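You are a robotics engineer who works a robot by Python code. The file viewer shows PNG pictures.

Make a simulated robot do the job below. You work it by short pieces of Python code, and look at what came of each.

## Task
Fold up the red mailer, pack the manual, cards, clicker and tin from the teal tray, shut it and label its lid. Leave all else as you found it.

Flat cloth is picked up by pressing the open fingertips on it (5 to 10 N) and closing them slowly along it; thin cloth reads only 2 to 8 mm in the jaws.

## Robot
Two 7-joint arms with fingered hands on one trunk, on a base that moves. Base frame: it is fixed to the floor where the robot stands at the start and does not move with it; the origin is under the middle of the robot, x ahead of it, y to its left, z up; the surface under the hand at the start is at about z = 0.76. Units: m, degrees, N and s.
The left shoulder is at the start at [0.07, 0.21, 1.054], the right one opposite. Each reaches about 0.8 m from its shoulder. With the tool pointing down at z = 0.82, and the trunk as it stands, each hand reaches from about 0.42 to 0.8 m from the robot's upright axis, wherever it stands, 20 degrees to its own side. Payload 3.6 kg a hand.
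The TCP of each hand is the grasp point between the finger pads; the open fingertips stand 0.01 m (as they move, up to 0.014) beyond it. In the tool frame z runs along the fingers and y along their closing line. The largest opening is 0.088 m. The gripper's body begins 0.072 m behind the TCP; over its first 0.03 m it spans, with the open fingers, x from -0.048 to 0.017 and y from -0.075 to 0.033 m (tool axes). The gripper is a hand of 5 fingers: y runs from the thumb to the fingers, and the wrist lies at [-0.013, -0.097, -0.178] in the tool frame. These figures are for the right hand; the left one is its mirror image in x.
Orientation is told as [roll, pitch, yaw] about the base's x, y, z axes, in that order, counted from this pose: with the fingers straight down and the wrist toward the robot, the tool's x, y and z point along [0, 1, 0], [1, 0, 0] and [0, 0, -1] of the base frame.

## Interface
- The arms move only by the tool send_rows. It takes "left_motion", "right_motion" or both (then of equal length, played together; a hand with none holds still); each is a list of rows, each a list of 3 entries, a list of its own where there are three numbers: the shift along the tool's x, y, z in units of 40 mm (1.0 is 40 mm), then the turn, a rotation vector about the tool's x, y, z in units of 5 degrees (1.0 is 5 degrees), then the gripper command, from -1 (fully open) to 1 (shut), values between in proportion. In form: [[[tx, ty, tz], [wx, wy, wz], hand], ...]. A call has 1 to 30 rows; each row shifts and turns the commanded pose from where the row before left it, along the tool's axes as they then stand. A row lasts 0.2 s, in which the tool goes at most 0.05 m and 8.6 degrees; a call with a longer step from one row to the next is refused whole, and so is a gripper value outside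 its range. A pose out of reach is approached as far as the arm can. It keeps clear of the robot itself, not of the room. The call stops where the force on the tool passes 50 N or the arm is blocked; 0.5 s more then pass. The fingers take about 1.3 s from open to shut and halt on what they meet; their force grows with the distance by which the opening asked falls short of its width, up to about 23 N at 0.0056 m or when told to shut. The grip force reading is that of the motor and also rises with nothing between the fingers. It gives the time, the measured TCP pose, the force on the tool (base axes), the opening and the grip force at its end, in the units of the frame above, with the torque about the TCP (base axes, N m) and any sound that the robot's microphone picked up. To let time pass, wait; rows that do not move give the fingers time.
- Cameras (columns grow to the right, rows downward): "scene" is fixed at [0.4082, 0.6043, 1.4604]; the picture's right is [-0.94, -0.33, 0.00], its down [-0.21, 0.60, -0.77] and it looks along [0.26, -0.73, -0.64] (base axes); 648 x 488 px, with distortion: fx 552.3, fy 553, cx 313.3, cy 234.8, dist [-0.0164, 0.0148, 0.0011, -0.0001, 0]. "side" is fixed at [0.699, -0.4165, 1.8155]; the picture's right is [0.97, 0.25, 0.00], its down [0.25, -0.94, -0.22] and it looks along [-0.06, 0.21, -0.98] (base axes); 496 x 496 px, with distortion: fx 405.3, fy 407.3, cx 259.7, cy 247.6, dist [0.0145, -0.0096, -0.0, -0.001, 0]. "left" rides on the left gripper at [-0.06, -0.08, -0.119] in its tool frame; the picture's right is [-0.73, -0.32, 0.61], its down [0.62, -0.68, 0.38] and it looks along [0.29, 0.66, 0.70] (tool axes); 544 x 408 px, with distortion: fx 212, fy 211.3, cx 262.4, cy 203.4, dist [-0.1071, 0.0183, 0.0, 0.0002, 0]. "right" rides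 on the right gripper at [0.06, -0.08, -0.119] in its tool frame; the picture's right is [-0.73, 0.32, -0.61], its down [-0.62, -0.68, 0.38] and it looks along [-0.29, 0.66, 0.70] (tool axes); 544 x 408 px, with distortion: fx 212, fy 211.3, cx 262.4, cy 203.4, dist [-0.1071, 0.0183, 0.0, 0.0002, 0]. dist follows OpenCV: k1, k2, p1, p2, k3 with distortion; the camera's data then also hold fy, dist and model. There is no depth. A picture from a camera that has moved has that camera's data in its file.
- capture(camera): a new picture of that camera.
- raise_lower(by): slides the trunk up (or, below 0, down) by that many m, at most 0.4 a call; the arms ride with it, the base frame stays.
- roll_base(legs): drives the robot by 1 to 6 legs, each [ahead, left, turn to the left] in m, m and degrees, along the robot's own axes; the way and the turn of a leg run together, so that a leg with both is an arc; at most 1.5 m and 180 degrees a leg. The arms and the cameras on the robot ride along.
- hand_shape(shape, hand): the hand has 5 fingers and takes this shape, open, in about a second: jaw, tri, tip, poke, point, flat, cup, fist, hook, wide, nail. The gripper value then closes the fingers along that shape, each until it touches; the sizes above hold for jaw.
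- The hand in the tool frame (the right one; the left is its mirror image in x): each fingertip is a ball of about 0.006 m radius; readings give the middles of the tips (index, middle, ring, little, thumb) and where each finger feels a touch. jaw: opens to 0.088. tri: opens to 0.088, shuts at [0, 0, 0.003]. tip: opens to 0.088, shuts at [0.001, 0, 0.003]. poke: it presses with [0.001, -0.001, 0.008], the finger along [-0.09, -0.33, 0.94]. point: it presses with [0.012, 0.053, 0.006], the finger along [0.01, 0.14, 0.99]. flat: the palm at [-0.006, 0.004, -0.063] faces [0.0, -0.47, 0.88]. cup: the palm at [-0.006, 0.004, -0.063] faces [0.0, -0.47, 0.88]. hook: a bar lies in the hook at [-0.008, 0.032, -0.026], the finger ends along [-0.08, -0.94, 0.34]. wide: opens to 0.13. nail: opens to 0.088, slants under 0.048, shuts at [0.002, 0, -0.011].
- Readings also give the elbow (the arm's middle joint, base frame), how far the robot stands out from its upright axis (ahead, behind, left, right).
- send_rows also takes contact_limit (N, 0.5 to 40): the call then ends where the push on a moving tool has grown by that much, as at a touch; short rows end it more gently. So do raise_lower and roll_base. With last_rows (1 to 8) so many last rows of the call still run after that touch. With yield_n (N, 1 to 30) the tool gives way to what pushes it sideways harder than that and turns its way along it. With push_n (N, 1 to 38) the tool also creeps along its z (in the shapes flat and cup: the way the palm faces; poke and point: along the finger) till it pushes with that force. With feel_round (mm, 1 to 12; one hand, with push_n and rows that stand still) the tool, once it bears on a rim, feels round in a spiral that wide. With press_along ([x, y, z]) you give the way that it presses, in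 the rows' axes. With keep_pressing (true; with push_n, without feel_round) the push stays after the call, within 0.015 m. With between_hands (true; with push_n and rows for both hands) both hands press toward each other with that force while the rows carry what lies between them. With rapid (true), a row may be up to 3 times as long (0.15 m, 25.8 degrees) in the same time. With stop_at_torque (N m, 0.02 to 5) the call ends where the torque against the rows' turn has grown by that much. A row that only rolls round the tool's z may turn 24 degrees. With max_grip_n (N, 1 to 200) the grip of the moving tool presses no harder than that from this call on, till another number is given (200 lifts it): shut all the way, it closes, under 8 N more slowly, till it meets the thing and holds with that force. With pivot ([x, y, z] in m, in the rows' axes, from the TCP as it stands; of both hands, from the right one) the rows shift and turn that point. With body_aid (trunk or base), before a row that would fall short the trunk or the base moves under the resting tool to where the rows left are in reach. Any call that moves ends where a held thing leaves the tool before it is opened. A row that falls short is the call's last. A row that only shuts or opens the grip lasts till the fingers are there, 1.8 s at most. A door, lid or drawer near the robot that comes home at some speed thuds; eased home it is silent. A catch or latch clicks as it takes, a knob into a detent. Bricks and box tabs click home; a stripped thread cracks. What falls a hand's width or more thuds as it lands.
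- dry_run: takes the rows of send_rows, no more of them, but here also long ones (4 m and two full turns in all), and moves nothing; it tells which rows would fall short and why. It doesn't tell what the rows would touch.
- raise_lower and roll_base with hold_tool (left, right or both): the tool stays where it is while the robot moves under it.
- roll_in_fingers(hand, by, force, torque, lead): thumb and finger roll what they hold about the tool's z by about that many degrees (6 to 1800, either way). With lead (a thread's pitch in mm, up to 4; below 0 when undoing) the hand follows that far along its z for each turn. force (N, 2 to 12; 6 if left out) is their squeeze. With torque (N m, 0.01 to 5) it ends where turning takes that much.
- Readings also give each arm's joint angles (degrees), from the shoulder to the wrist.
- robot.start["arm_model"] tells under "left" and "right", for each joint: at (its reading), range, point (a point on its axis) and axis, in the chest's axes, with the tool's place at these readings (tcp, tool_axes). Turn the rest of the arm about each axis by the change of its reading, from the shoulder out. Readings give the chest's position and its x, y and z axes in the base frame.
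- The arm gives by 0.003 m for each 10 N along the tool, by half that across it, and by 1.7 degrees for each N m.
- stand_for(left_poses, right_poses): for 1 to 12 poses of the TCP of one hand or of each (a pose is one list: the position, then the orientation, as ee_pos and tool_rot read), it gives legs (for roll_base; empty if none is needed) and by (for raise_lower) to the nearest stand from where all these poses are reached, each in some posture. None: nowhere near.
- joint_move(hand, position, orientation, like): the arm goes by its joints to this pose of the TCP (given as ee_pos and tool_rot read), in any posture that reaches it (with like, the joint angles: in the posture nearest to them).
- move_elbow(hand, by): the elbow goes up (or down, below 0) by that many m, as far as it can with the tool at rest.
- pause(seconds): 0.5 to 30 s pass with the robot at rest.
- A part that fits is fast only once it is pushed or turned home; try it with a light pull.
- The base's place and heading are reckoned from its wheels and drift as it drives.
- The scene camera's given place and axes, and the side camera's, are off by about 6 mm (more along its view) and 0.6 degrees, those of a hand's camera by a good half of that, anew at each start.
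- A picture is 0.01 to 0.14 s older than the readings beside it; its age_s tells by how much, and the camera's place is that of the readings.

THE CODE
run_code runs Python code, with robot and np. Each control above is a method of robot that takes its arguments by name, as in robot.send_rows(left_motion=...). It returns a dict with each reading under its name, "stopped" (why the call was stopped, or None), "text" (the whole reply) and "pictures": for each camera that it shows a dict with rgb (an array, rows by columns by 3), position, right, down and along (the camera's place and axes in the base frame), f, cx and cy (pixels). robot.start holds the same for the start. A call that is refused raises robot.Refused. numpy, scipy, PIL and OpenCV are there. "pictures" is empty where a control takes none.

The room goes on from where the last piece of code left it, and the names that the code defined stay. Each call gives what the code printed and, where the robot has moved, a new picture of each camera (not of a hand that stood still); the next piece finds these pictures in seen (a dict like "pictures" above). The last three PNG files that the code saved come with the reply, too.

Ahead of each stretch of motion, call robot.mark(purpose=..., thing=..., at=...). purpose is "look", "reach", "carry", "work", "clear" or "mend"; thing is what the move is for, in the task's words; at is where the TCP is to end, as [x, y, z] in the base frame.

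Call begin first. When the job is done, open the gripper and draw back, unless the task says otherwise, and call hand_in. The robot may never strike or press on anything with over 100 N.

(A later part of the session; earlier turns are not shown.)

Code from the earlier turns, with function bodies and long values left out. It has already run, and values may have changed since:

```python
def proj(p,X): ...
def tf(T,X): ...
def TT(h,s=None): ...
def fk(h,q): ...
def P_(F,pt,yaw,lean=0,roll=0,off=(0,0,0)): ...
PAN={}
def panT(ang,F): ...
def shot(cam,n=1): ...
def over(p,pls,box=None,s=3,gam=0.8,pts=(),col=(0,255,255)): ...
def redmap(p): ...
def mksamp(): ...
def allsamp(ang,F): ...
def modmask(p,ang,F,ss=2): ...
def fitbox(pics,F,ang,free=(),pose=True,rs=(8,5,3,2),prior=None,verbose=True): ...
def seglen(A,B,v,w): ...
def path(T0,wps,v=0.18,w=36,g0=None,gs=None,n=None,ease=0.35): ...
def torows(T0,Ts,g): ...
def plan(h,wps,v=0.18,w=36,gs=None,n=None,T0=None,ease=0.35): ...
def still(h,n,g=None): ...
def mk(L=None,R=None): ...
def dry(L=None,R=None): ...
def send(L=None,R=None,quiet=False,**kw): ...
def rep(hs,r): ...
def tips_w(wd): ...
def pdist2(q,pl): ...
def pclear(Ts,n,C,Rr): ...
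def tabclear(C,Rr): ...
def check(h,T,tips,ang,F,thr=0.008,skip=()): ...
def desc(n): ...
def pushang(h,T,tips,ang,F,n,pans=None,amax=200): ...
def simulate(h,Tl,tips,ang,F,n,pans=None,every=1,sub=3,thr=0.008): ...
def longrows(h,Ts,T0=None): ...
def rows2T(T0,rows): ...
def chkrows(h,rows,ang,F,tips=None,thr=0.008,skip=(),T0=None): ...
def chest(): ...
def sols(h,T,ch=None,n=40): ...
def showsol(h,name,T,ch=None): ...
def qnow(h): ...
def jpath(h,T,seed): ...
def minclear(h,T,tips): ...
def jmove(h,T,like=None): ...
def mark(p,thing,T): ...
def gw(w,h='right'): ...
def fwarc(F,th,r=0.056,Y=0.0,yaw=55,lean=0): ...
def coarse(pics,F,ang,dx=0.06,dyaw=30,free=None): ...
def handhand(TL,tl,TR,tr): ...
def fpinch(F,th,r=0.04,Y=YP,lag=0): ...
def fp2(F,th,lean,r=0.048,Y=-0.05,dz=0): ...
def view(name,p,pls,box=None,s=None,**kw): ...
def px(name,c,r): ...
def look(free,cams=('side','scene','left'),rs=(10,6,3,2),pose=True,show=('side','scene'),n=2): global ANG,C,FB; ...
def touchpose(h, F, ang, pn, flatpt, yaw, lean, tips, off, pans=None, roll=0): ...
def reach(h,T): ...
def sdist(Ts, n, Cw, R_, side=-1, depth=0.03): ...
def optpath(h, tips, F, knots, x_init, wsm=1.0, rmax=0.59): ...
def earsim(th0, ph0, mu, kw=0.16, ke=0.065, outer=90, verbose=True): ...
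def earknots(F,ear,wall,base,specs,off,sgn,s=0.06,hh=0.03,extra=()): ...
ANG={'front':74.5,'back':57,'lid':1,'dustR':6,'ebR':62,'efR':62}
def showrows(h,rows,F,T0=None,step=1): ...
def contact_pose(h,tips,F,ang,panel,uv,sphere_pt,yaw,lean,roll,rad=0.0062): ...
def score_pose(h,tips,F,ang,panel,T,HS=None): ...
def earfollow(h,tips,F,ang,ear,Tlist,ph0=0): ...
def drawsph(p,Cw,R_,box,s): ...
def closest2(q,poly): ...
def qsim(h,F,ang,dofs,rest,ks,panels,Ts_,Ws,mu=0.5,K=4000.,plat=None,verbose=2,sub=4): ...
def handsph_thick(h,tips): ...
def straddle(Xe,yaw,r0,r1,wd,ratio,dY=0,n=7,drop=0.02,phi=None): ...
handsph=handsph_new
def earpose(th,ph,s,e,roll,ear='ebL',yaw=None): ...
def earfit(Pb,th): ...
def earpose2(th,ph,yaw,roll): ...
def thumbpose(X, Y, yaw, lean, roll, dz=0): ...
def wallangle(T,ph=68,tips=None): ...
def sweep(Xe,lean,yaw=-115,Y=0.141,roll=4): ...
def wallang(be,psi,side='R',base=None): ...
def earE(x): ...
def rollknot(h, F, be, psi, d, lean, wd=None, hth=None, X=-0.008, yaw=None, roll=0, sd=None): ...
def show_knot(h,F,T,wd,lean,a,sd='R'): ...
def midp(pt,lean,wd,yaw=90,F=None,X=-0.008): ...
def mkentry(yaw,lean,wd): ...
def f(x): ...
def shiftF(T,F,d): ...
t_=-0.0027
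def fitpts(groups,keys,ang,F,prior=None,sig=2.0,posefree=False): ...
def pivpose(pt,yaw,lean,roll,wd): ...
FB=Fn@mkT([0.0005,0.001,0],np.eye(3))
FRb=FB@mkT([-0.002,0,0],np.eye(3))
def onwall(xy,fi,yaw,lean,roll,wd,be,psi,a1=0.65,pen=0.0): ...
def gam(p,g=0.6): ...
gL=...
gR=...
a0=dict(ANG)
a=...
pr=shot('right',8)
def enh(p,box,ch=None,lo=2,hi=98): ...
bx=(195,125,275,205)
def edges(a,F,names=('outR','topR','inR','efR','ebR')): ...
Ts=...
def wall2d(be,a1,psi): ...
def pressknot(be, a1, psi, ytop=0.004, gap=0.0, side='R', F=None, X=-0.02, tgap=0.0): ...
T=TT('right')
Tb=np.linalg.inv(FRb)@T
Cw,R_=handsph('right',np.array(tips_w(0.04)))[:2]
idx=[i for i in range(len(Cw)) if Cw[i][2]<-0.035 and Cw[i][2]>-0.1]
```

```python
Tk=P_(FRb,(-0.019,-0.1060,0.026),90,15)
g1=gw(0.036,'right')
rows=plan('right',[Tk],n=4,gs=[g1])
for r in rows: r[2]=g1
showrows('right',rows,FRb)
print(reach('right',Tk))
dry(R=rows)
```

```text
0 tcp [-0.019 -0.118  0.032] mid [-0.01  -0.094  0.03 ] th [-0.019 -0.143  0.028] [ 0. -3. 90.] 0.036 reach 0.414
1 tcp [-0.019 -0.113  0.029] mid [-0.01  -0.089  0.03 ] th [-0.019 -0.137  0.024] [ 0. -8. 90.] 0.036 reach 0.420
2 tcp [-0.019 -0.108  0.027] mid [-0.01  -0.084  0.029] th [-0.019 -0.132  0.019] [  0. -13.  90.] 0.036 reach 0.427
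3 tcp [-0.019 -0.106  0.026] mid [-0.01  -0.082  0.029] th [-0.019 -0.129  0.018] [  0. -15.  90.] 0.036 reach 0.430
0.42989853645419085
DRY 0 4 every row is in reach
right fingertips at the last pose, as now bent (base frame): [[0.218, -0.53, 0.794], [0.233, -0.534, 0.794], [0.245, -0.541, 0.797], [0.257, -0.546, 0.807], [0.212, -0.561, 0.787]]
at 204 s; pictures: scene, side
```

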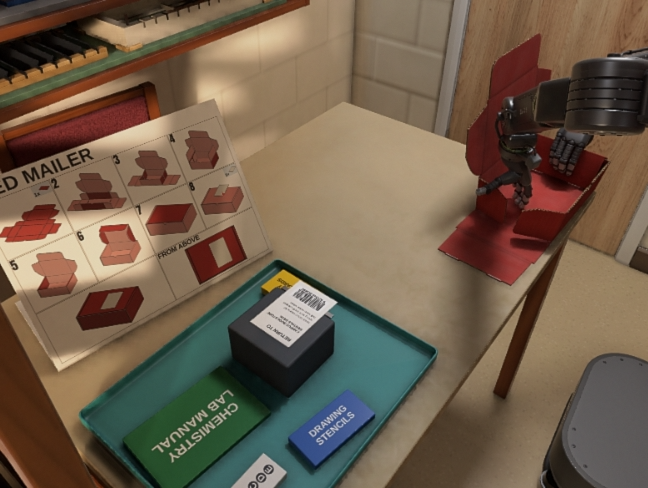

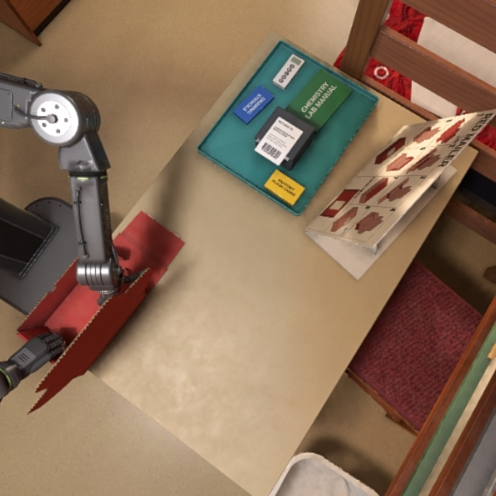

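```python
mark('work','red mailer: right inner wall',Tk)
r=send(R=rows,contact_limit=15)
print(r['right_fingertips'],r.get('right_touch'))
if not r['stopped']:
    r=send(R=still('right',6,g1),push_n=22)
    print(r['text'][-900:])
    Tb=np.linalg.inv(FRb)@TT('right'); print(Tb[:3,3].round(4))
    print(r['right_fingertips'],r.get('right_touch'))
```

```text
t 205.2 stopped None
   left_force: [3.4, 0.3, 17.3]
   right_ee_pos: [0.2156, -0.5553, 0.7902]
   right_tool_rot: [-0.3, -14.8, 68.6]
   right_force: [-1.9, -3.2, 3.9]
   right_torque: [-0.05, 0.0, 0.01]
   right_width: 0.0416
   right_grasp_force: 15.9
   right_touch: [-, [-0.0085, 0.0227, 0.0054], -, -, [0.0001, -0.0197, 0.0038]]
   right_joint angles: [33.9, 49.8, -58.8, 100.6, 99.2, -47.0, -62.5]
   right joints allow a turn about the tool's z of: [100.0, -150.0]
   stops so far: 1, the hardest at 53 N
[[0.005, 0.0289, 0.0027], [-0.0093, 0.0278, 0.0024], [-0.0233, 0.0274, -0.0002], [-0.0345, 0.0255, -0.0097], [0.0, -0.0246, 0.0029]] [None, [-0.0085, 0.0227, 0.0054], None, None, [0.0001, -0.0197, 0.0038]]
t 207.2 stopped None
   left_force: [5.0, 6.3, 18.6]
   right_ee_pos: [0.2169, -0.5502, 0.7773]
   right_tool_rot: [-0.9, -14.8, 68.7]
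   right_force: [-1.0, -3.5, 11.3]
   right_mean force: [-3.15, -4.74, 6.65]
   right_torque: [-0.24, -0.2, -0.01]
   right_width: 0.037
   right_grasp_force: 1.8
   right_touch: [-, -, [-0.0227, 0.0165, 0.0004], -, [-0.0001, -0.0185, 0.0045]]
   right_joint angles: [33.0, 48.1, -59.2, 98.5, 98.5, -46.0, -64.3]
   right joints allow a turn about the tool's z of: [100.0, -150.0]
   stops so far: 1, the hardest at 53 N
_tool_rot: [-0.9, -14.8, 68.7]
right_force: [-1.0, -3.5, 11.3]
right_mean force: [-3.15, -4.74, 6.65]
right_torque: [-0.24, -0.2, -0.01]
right_width: 0.037
right_grasp_force: 1.8
right_shape: wide
right_fingertips: [[0.0052, 0.0256, 0.004], [-0.0095, 0.0273, 0.0032], [-0.0222, 0.0221, -0.0005], [-0.0361, 0.0226, -0.0098], [0.0006, -0.0231, 0.0024]]
right_touch: [-, -, [-0.0227, 0.0165, 0.0004], -, [-0.0001, -0.0185, 0.0045]]
right_joint angles: [33.0, 48.1, -59.2, 98.5, 98.5, -46.0, -64.3]
right_elbow: [-0.0884, -0.7949, 0.9918]
right joints allow a turn about the tool's z of: [100.0, -150.0]
trunk travel left (down, up): [-0.707, 0.233]
robot x, y, heading: [-0.1636, -0.3308, -16.3]
stands out: [0.556, 0.267, 0.393, 0.499]
chest position: [-0.1643, -0.3291, 1.1703]
chest axes: [[0.9597, -0.2812, 0.0001], [0.2812, 0.9597, -0.0002], [0.0, 0.0002, 1.0]]
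stops so far: 1, the hardest at 53 N
[-0.0194 -0.1004  0.0148]
[[0.0052, 0.0256, 0.004], [-0.0095, 0.0273, 0.0032], [-0.0222, 0.0221, -0.0005], [-0.0361, 0.0226, -0.0098], [0.0006, -0.0231, 0.0024]] [None, None, [-0.0227, 0.0165, 0.0004], None, [-0.0001, -0.0185, 0.0045]]
at 207 s; pictures: scene, right, left, side
```

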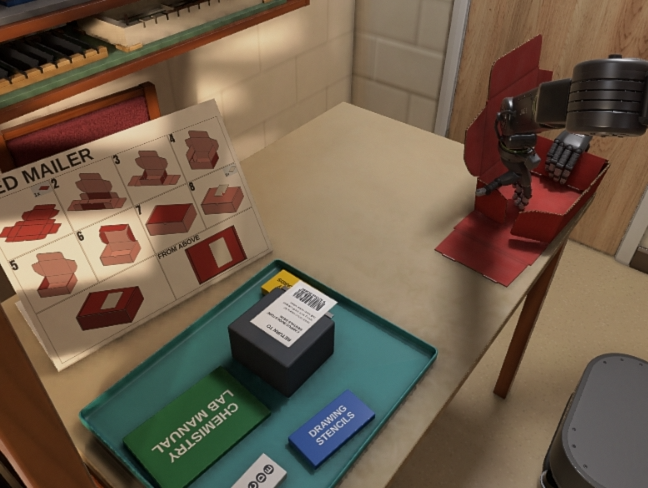

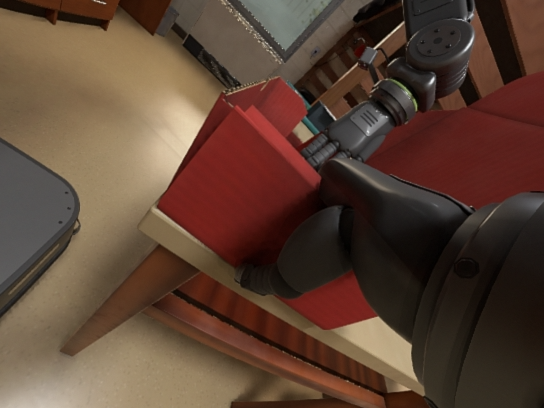

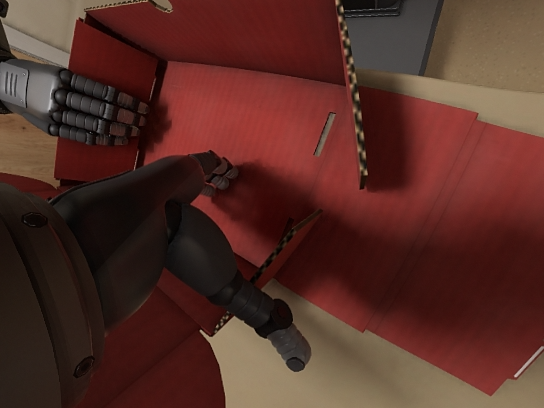

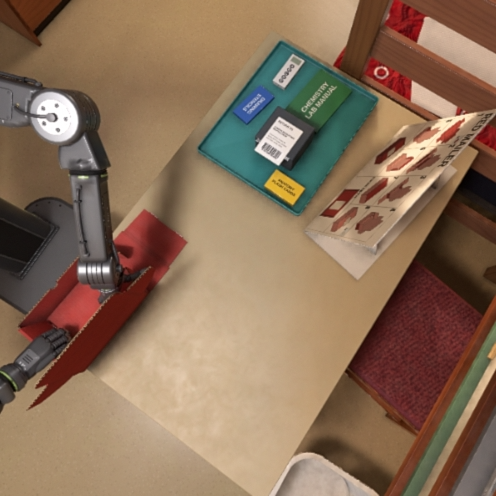

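```python
pr=shot('right',6); pl=shot('left',6); ps=shot('scene',6)
view('r1',gam(pr,0.7),[],box=(140,70,340,250),s=5)
view('l1',gam(pl,0.6),[],box=(30,0,230,200),s=5)
view('sc',gam(ps,0.7),[],box=(489,113,629,233),s=7)
print((np.linalg.inv(FRb)@TT('left')).round(4))
```

```text
[[ 0.8635 -0.3902  0.3195  0.0448]
 [-0.4928 -0.7874  0.3702  0.1171]
 [ 0.1071 -0.4772 -0.8723  0.0308]
 [ 0.      0.      0.      1.    ]]
at 207 s; pictures: r1.png, l1.png, sc.png
```

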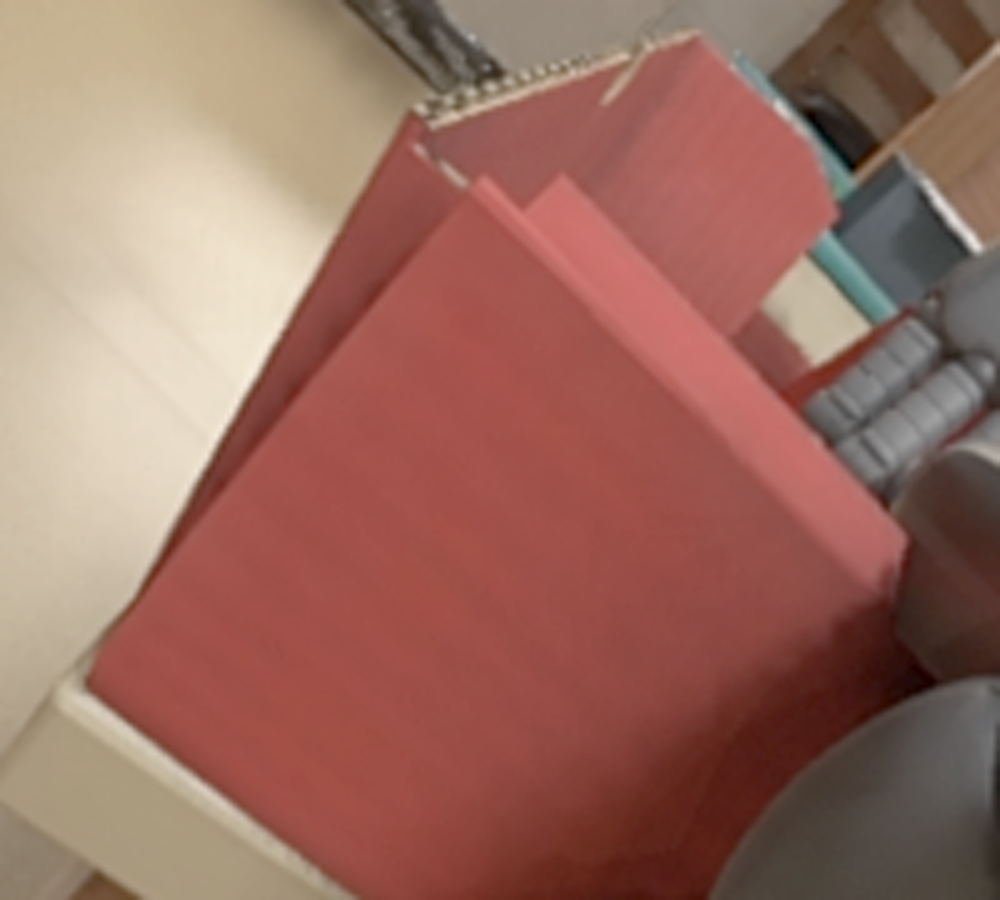

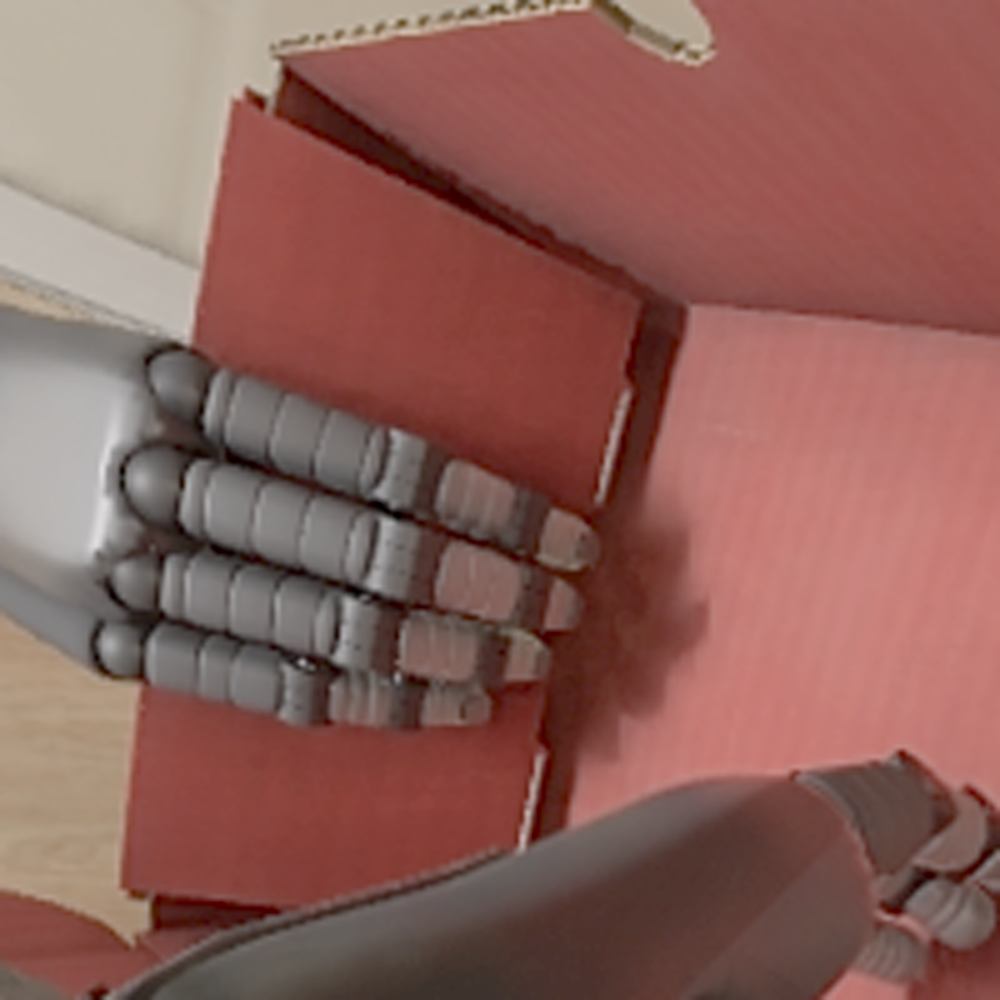

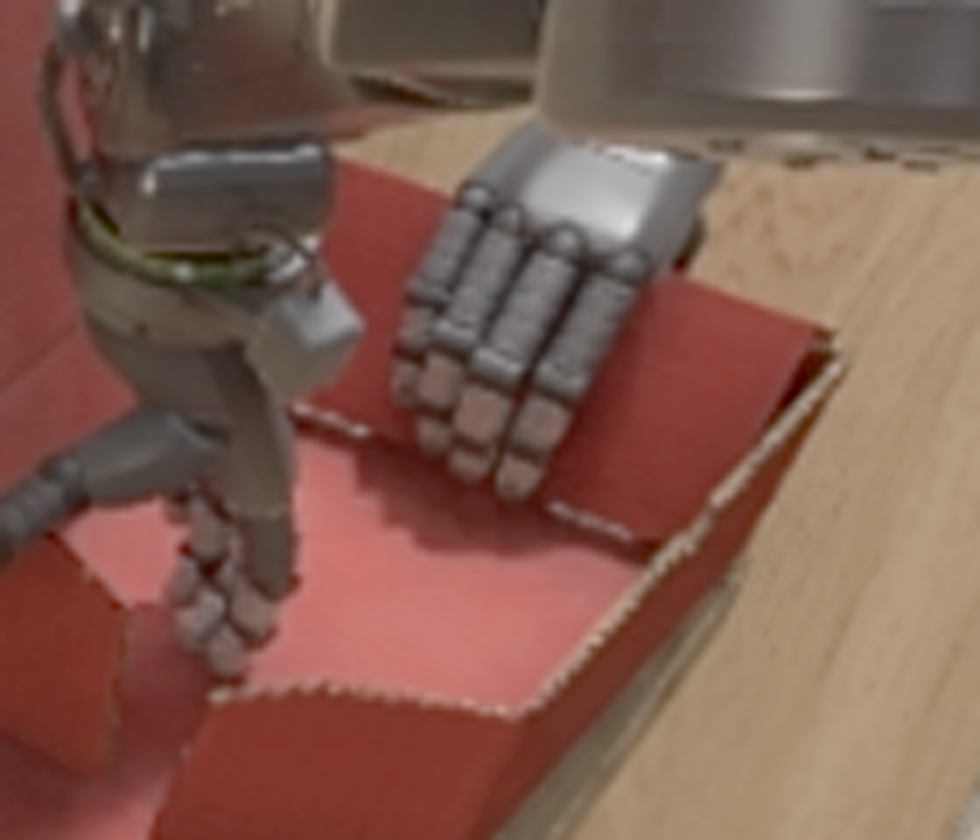

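```python
T=TT('right'); dn=(T[:3,:3].T@np.array([0,0,-1.0])).round(3).tolist()
sh=T[:3,:3].T@(FRb[:3,:3]@np.array([0,-0.001,0]))/0.04
rows=[[sh.tolist(),[0,0,0],g1]]*2+still('right',7,g1)
mark('work','red mailer: right inner wall',T)
r=send(R=rows,push_n=30,press_along=dn,keep_pressing=True)
Tb=np.linalg.inv(FRb)@TT('right'); print(Tb[:3,3].round(4))
print(r['right_fingertips'],r.get('right_touch'), [ (k,v) for k,v in r.items() if 'sound' in k or 'hear' in k])
pr=shot('right',4); pl=shot('left',4)
view('r1',gam(pr,0.7),[],box=(140,70,340,250),s=5)
view('l1',gam(pl,0.6),[],box=(30,0,230,200),s=5)
```

```text
t 209.6 stopped None
   left_force: [1.2, 1.7, 16.5]
   right_ee_pos: [0.2176, -0.552, 0.7742]
   right_tool_rot: [-1.8, -14.0, 69.0]
   right_force: [-0.4, 1.1, 30.0]
   right_mean force: [-0.57, -0.58, 28.23]
   right_still pressing with: 30
   right_torque: [-0.97, -0.16, 0.09]
   right_width: 0.0342
   right_grasp_force: 2.7
   right_touch: [[0.0045, 0.017, 0.0036], -, [-0.0232, 0.0168, 0.0009], -, [0.0002, -0.0174, 0.0033]]
   right_joint angles: [33.1, 47.9, -59.5, 98.2, 97.3, -45.8, -64.2]
   right joints allow a turn about the tool's z of: [110.0, -150.0]
   stops so far: 1, the hardest at 53 N
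[-0.0181 -0.1018  0.0117]
[[0.0049, 0.0241, 0.0033], [-0.0089, 0.0246, 0.0029], [-0.0222, 0.0221, -0.0005], [-0.0361, 0.0226, -0.0098], [0.0007, -0.0212, 0.0023]] [[0.0045, 0.017, 0.0036], None, [-0.0232, 0.0168, 0.0009], None, [0.0002, -0.0174, 0.0033]] []
at 210 s; pictures: scene, side, r1.png, l1.png
```

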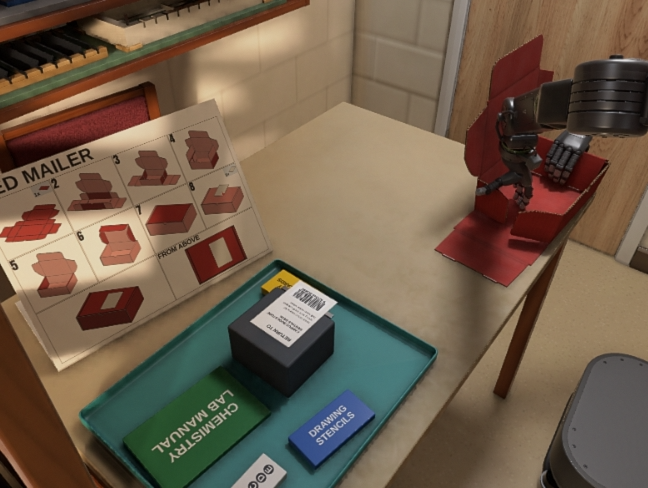

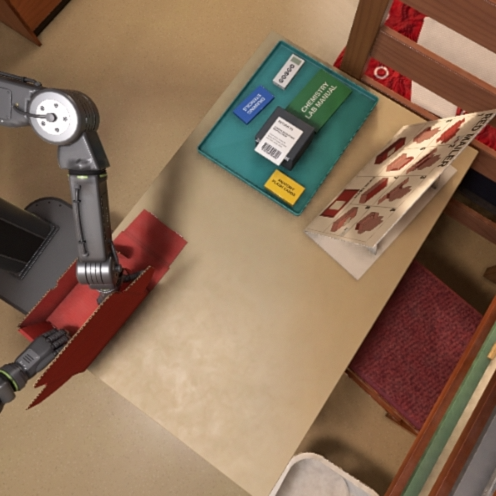

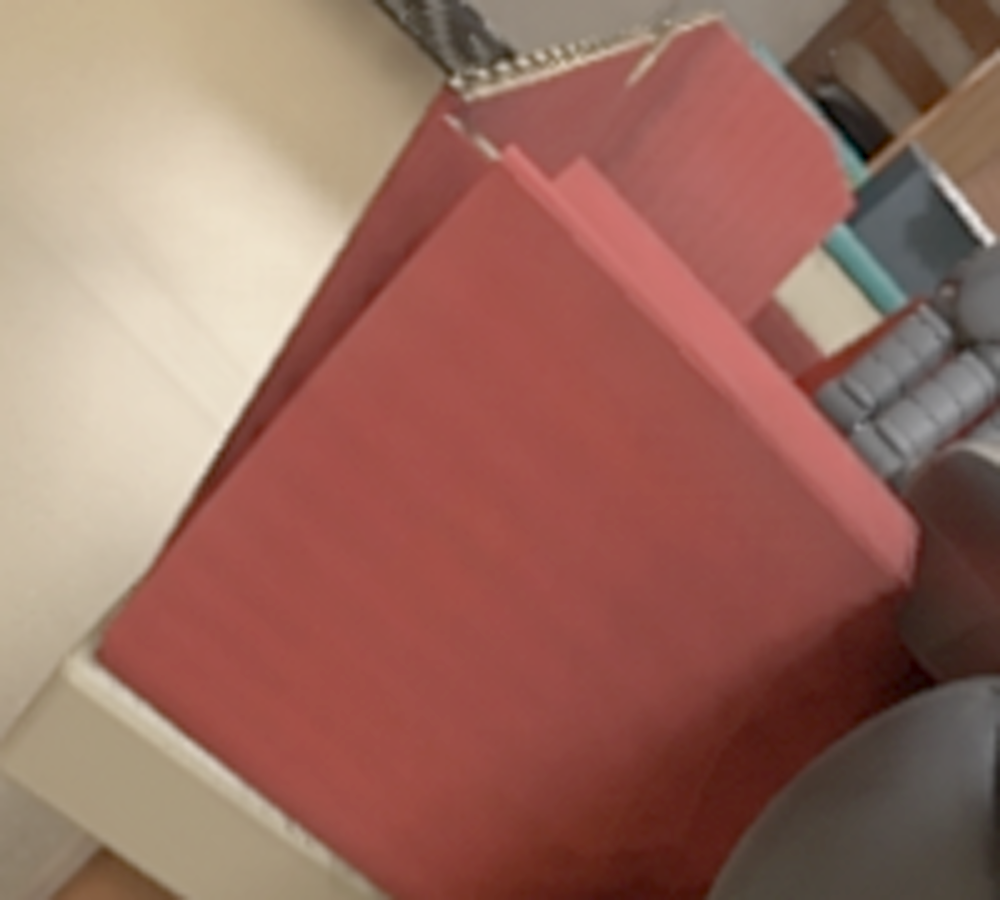

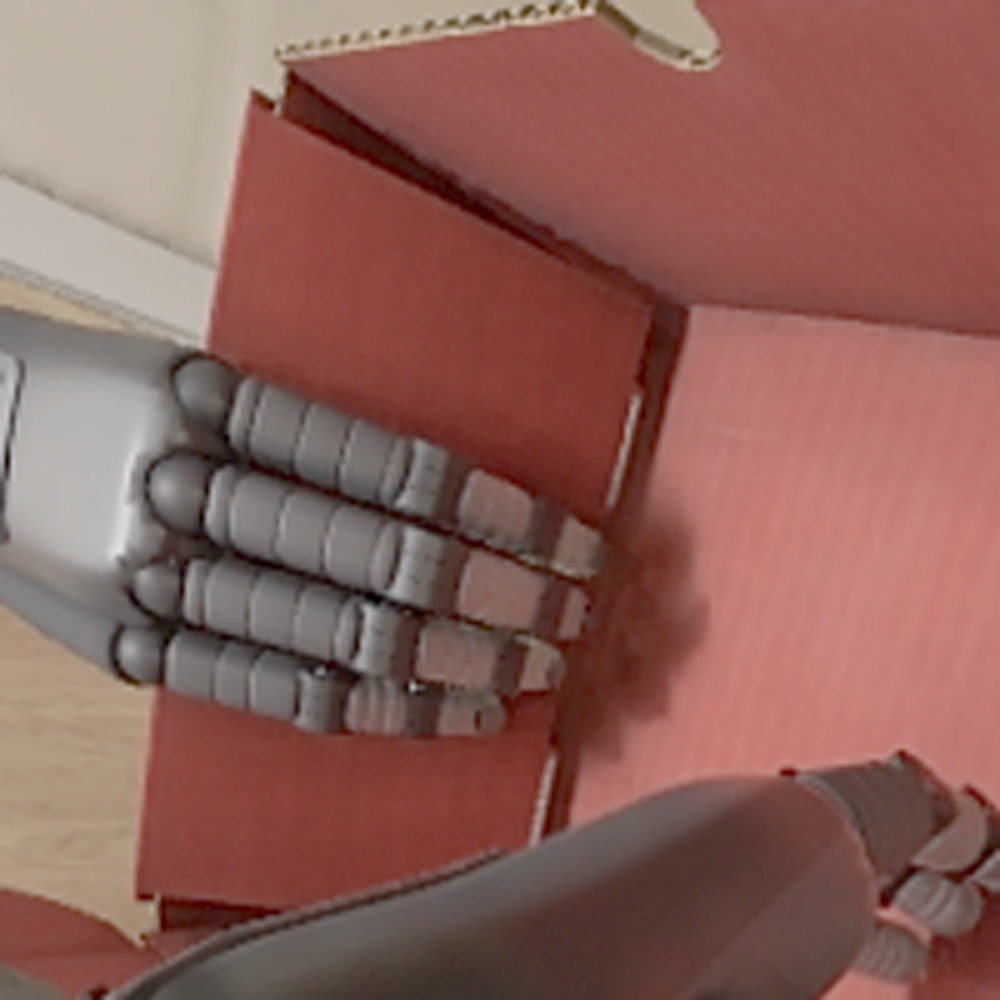

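```python
T=TT('right'); dn=(T[:3,:3].T@np.array([0,0,-1.0])).round(3).tolist()
n=7
gsq=np.linspace(g1,1,n+1)[1:]
# un-lean: rotation about tool x
Ta=P_(FRb,(0,0,0),90,14); Tb_=P_(FRb,(0,0,0),90,6)
from scipy.spatial.transform import Rotation as Ro
rv=Ro.from_matrix(Ta[:3,:3].T@Tb_[:3,:3]).as_rotvec(degrees=True); print(rv)
rows=[[[0,0,0],(rv/5/n).tolist(),float(g)] for g in gsq]+still('right',4,1)
mark('work','red mailer: right inner wall',shiftF(T,FRb,(0,-0.01,0)))
r=send(R=rows,push_n=28,press_along=dn,pivot=[0,0.0085,-0.0698])
Tb=np.linalg.inv(FRb)@TT('right'); print(Tb[:3,3].round(4))
print(r['right_fingertips'],r.get('right_touch'))
print([l for l in r['text'].split('\n') if 'sound' in l or 'hear' in l or 'click' in l])
pr=shot('right',4); pl=shot('left',4)
view('r1',gam(pr,0.7),[],box=(140,70,340,250),s=5)
view('l1',gam(pl,0.6),[],box=(30,0,230,200),s=5)
```

```text
[ 8. -0.  0.]
t 212.0 stopped None
   left_force: [-0.8, -3.9, 16.3]
   right_ee_pos: [0.2149, -0.5606, 0.7726]
   right_tool_rot: [-1.6, -6.5, 68.9]
   right_force: [1.7, 3.3, 27.4]
   right_mean force: [2.51, 3.53, 27.25]
   right_torque: [-0.78, -0.41, 0.23]
   right_width: 0.0178
   right_grasp_force: 23.6
   right_touch: [[0.0054, 0.0124, 0.0021], [-0.0093, 0.0118, 0.0016], [-0.0234, 0.0115, 0.0004], -, [0.0007, -0.0076, 0.0021]]
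   right_joint angles: [37.0, 48.2, -62.9, 100.5, 87.9, -48.9, -53.8]
   right joints allow a turn about the tool's z of: [100.0, -160.0]
   stops so far: 1, the hardest at 53 N
[-0.0174 -0.1108  0.0101]
[[0.0054, 0.0147, 0.0017], [-0.0099, 0.0157, 0.002], [-0.0228, 0.0152, 0.0002], [-0.0375, 0.0161, -0.0098], [0.0003, -0.0109, 0.002]] [[0.0054, 0.0124, 0.0021], [-0.0093, 0.0118, 0.0016], [-0.0234, 0.0115, 0.0004], None, [0.0007, -0.0076, 0.0021]]
[]
at 212 s; pictures: scene, right, side, r1.png, l1.png
```

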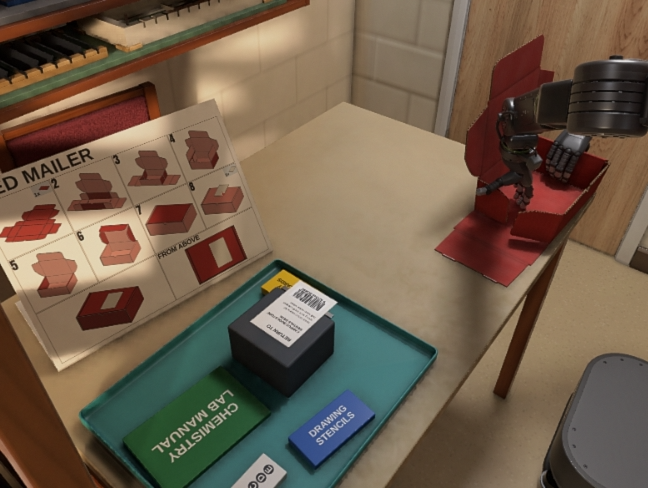

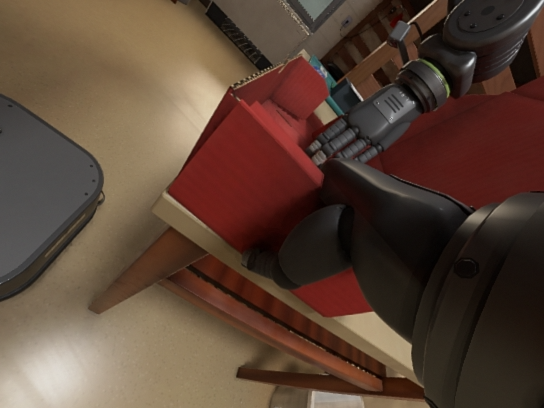

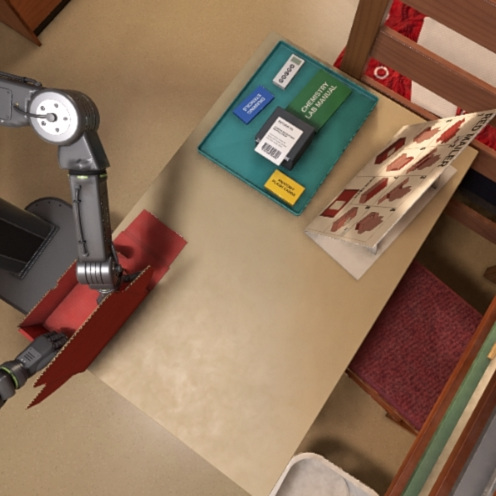

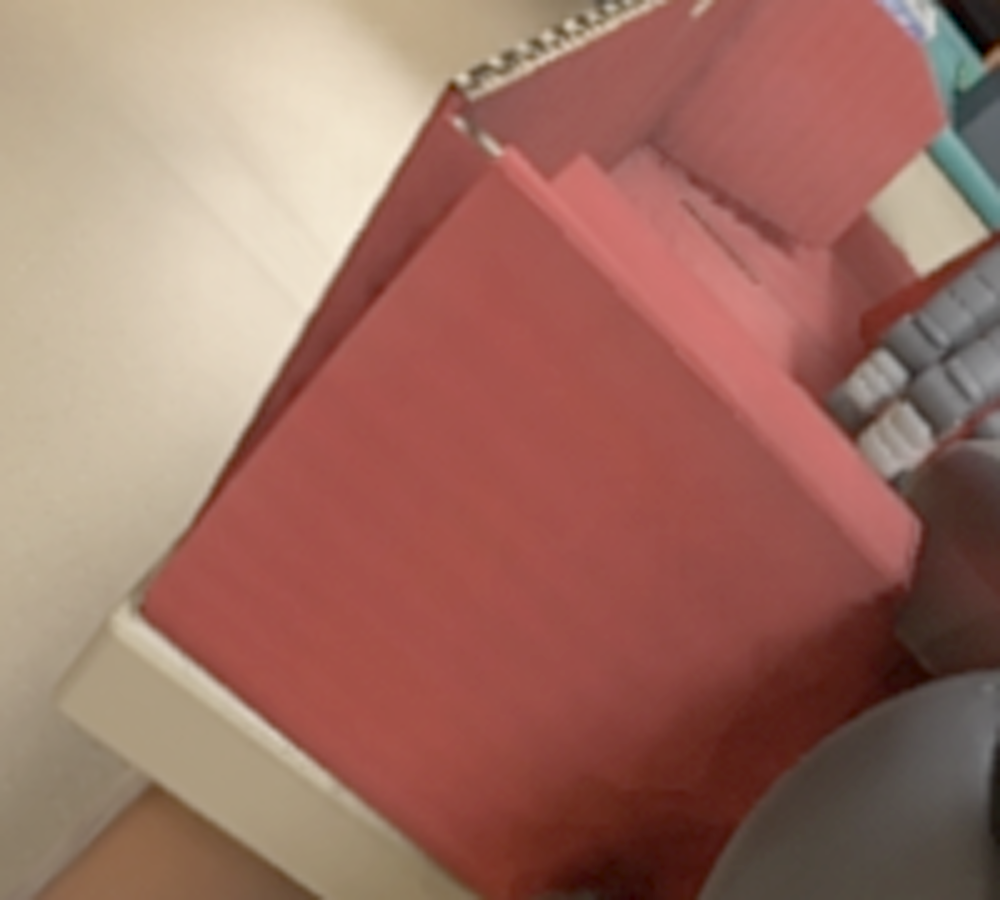

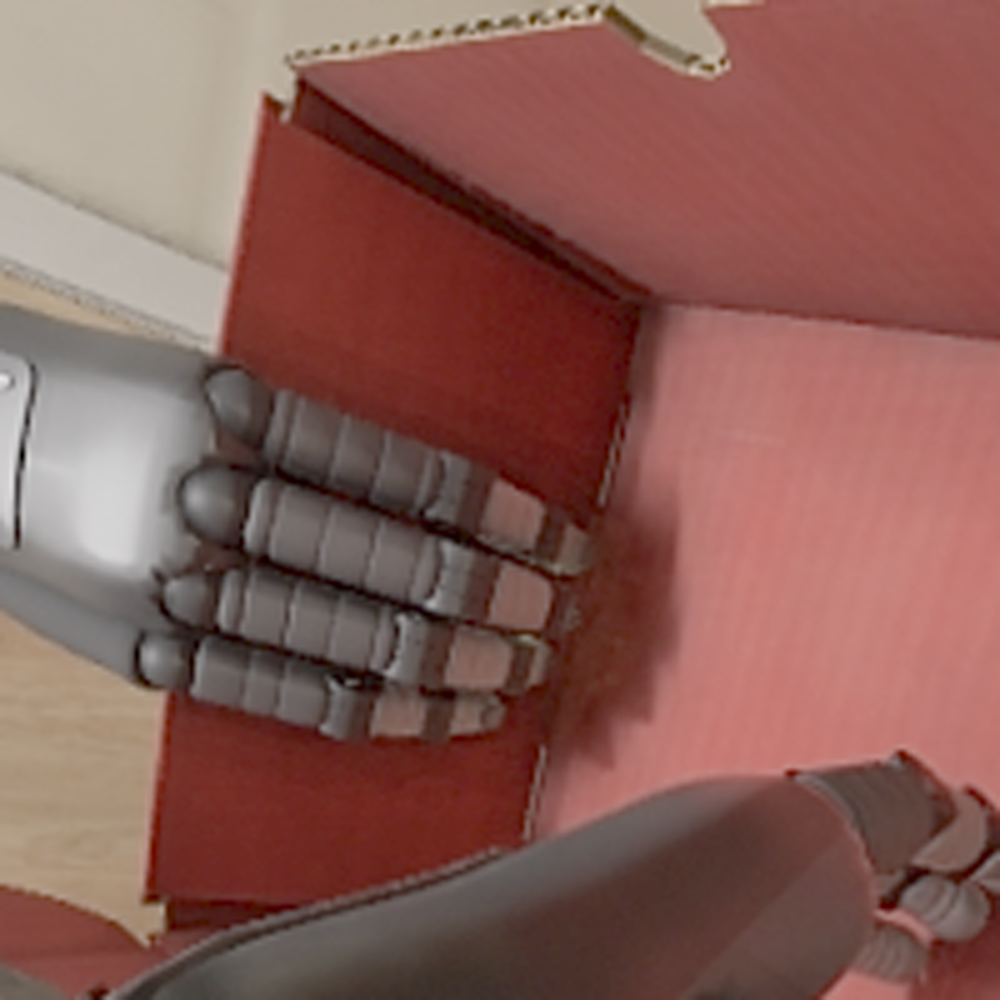

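```python
T=TT('right'); dn=(T[:3,:3].T@np.array([0,0,-1.0])).round(3).tolist()
mark('work','red mailer: right inner wall',T)
r=send(R=still('right',6,1),push_n=1.5,press_along=dn)
Tb=np.linalg.inv(FRb)@TT('right'); print(Tb[:3,3].round(4))
print(r['right_fingertips'],r.get('right_touch'))
def snd(r): print('SOUND:',[l for l in r['text'].split('\n') if any(w in l.lower() for w in('sound','hear','click','thud','microph'))])
snd(r)
pr=shot('right',4); pl=shot('left',4)
view('r1',gam(pr,0.7),[],box=(140,70,340,250),s=5)
view('l1',gam(pl,0.6),[],box=(30,0,230,200),s=5)
```

```text
t 213.6 stopped None
   left_force: [-1.9, -3.4, 16.0]
   right_ee_pos: [0.2144, -0.5614, 0.7736]
   right_tool_rot: [-1.0, -6.2, 69.0]
   right_force: [2.9, 5.4, 3.4]
   right_mean force: [2.88, 5.27, 7.5]
   right_torque: [-0.81, -0.25, 0.26]
   right_width: 0.017
   right_grasp_force: 23.2
   right_touch: [[0.0049, 0.012, 0.0024], [-0.0095, 0.0127, 0.0018], [-0.0231, 0.011, 0.0003], -, [-0.0002, -0.007, 0.0029]]
   right_joint angles: [37.3, 48.4, -62.9, 101.1, 87.7, -49.6, -52.9]
   right joints allow a turn about the tool's z of: [90.0, -160.0]
   stops so far: 1, the hardest at 53 N
[-0.0176 -0.1117  0.0111]
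[[0.0048, 0.0157, 0.0023], [-0.0099, 0.0157, 0.002], [-0.0228, 0.0152, 0.0002], [-0.0362, 0.016, -0.0105], [-0.0001, -0.0103, 0.0028]] [[0.0049, 0.012, 0.0024], [-0.0095, 0.0127, 0.0018], [-0.0231, 0.011, 0.0003], None, [-0.0002, -0.007, 0.0029]]
SOUND: []
at 214 s; pictures: scene, side, r1.png, l1.png
```

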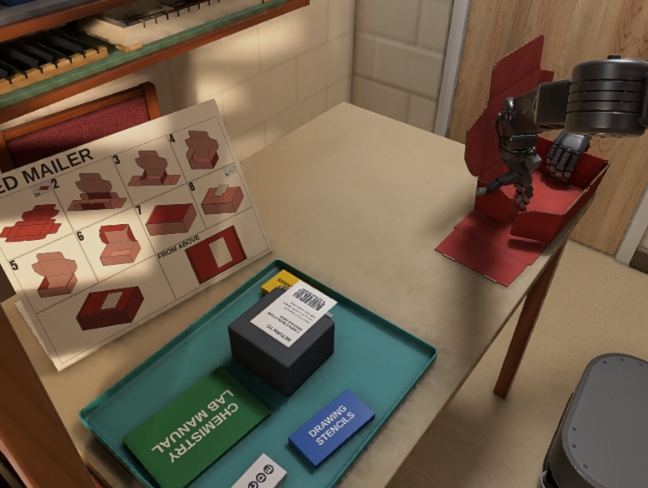

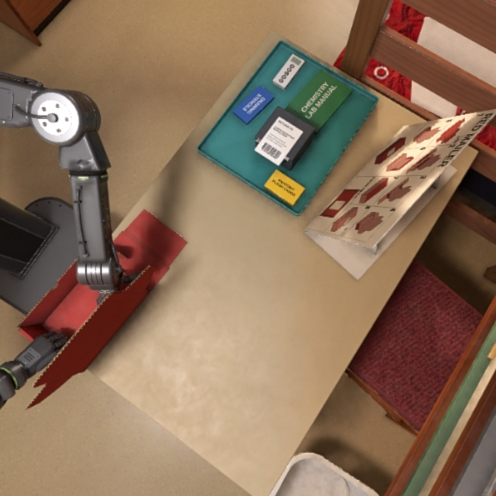

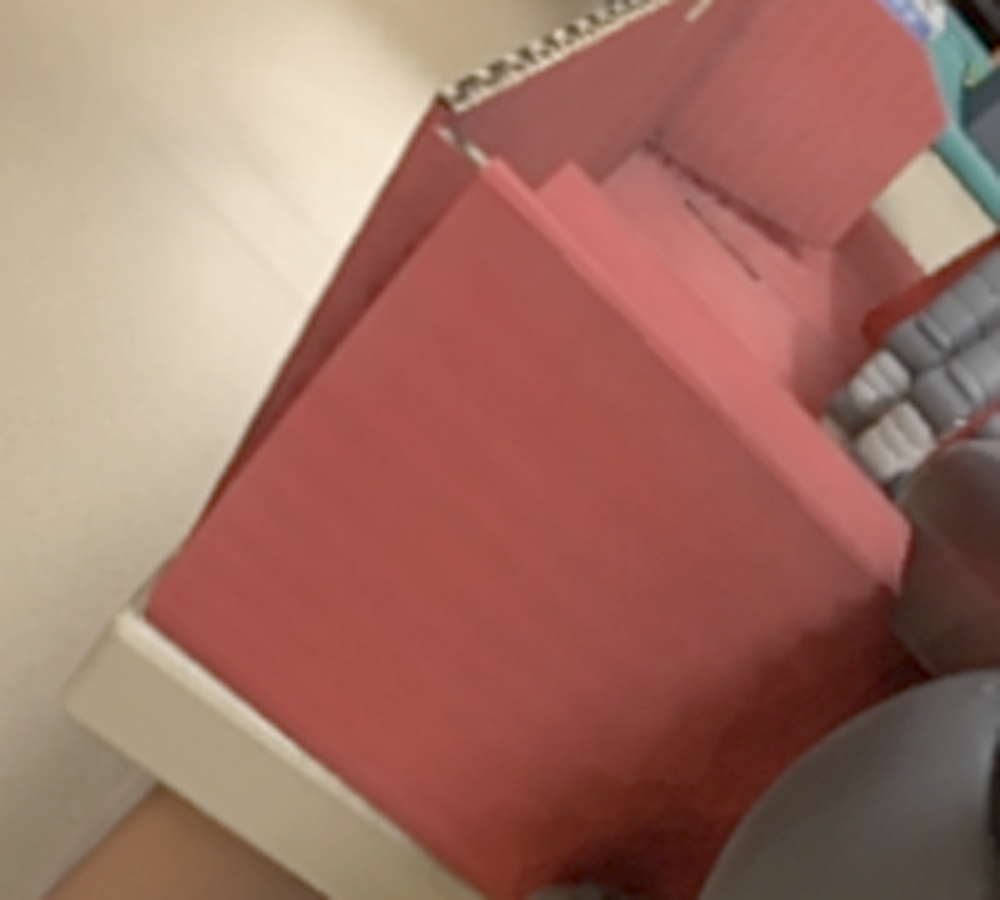

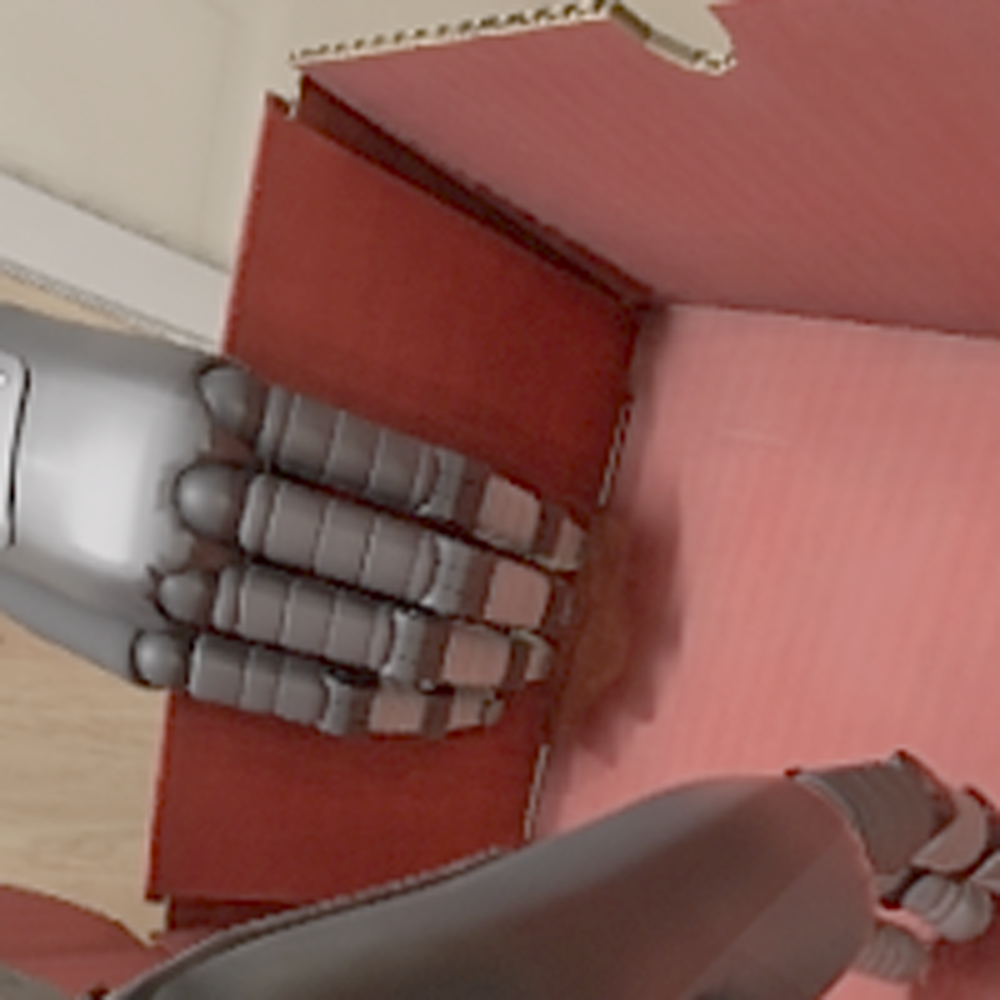

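```python
pr=shot('right',8); pl=shot('left',8); ps=shot('scene',8)
view('r1',gam(pr,0.7),[],box=(215,80,285,140),s=14)
view('l1',gam(pl,0.55),[],box=(70,0,180,110),s=9)
view('sc',gam(ps,0.6),[],box=(520,145,620,215),s=10)
```

```text
at 214 s; pictures: r1.png, l1.png, sc.png
```

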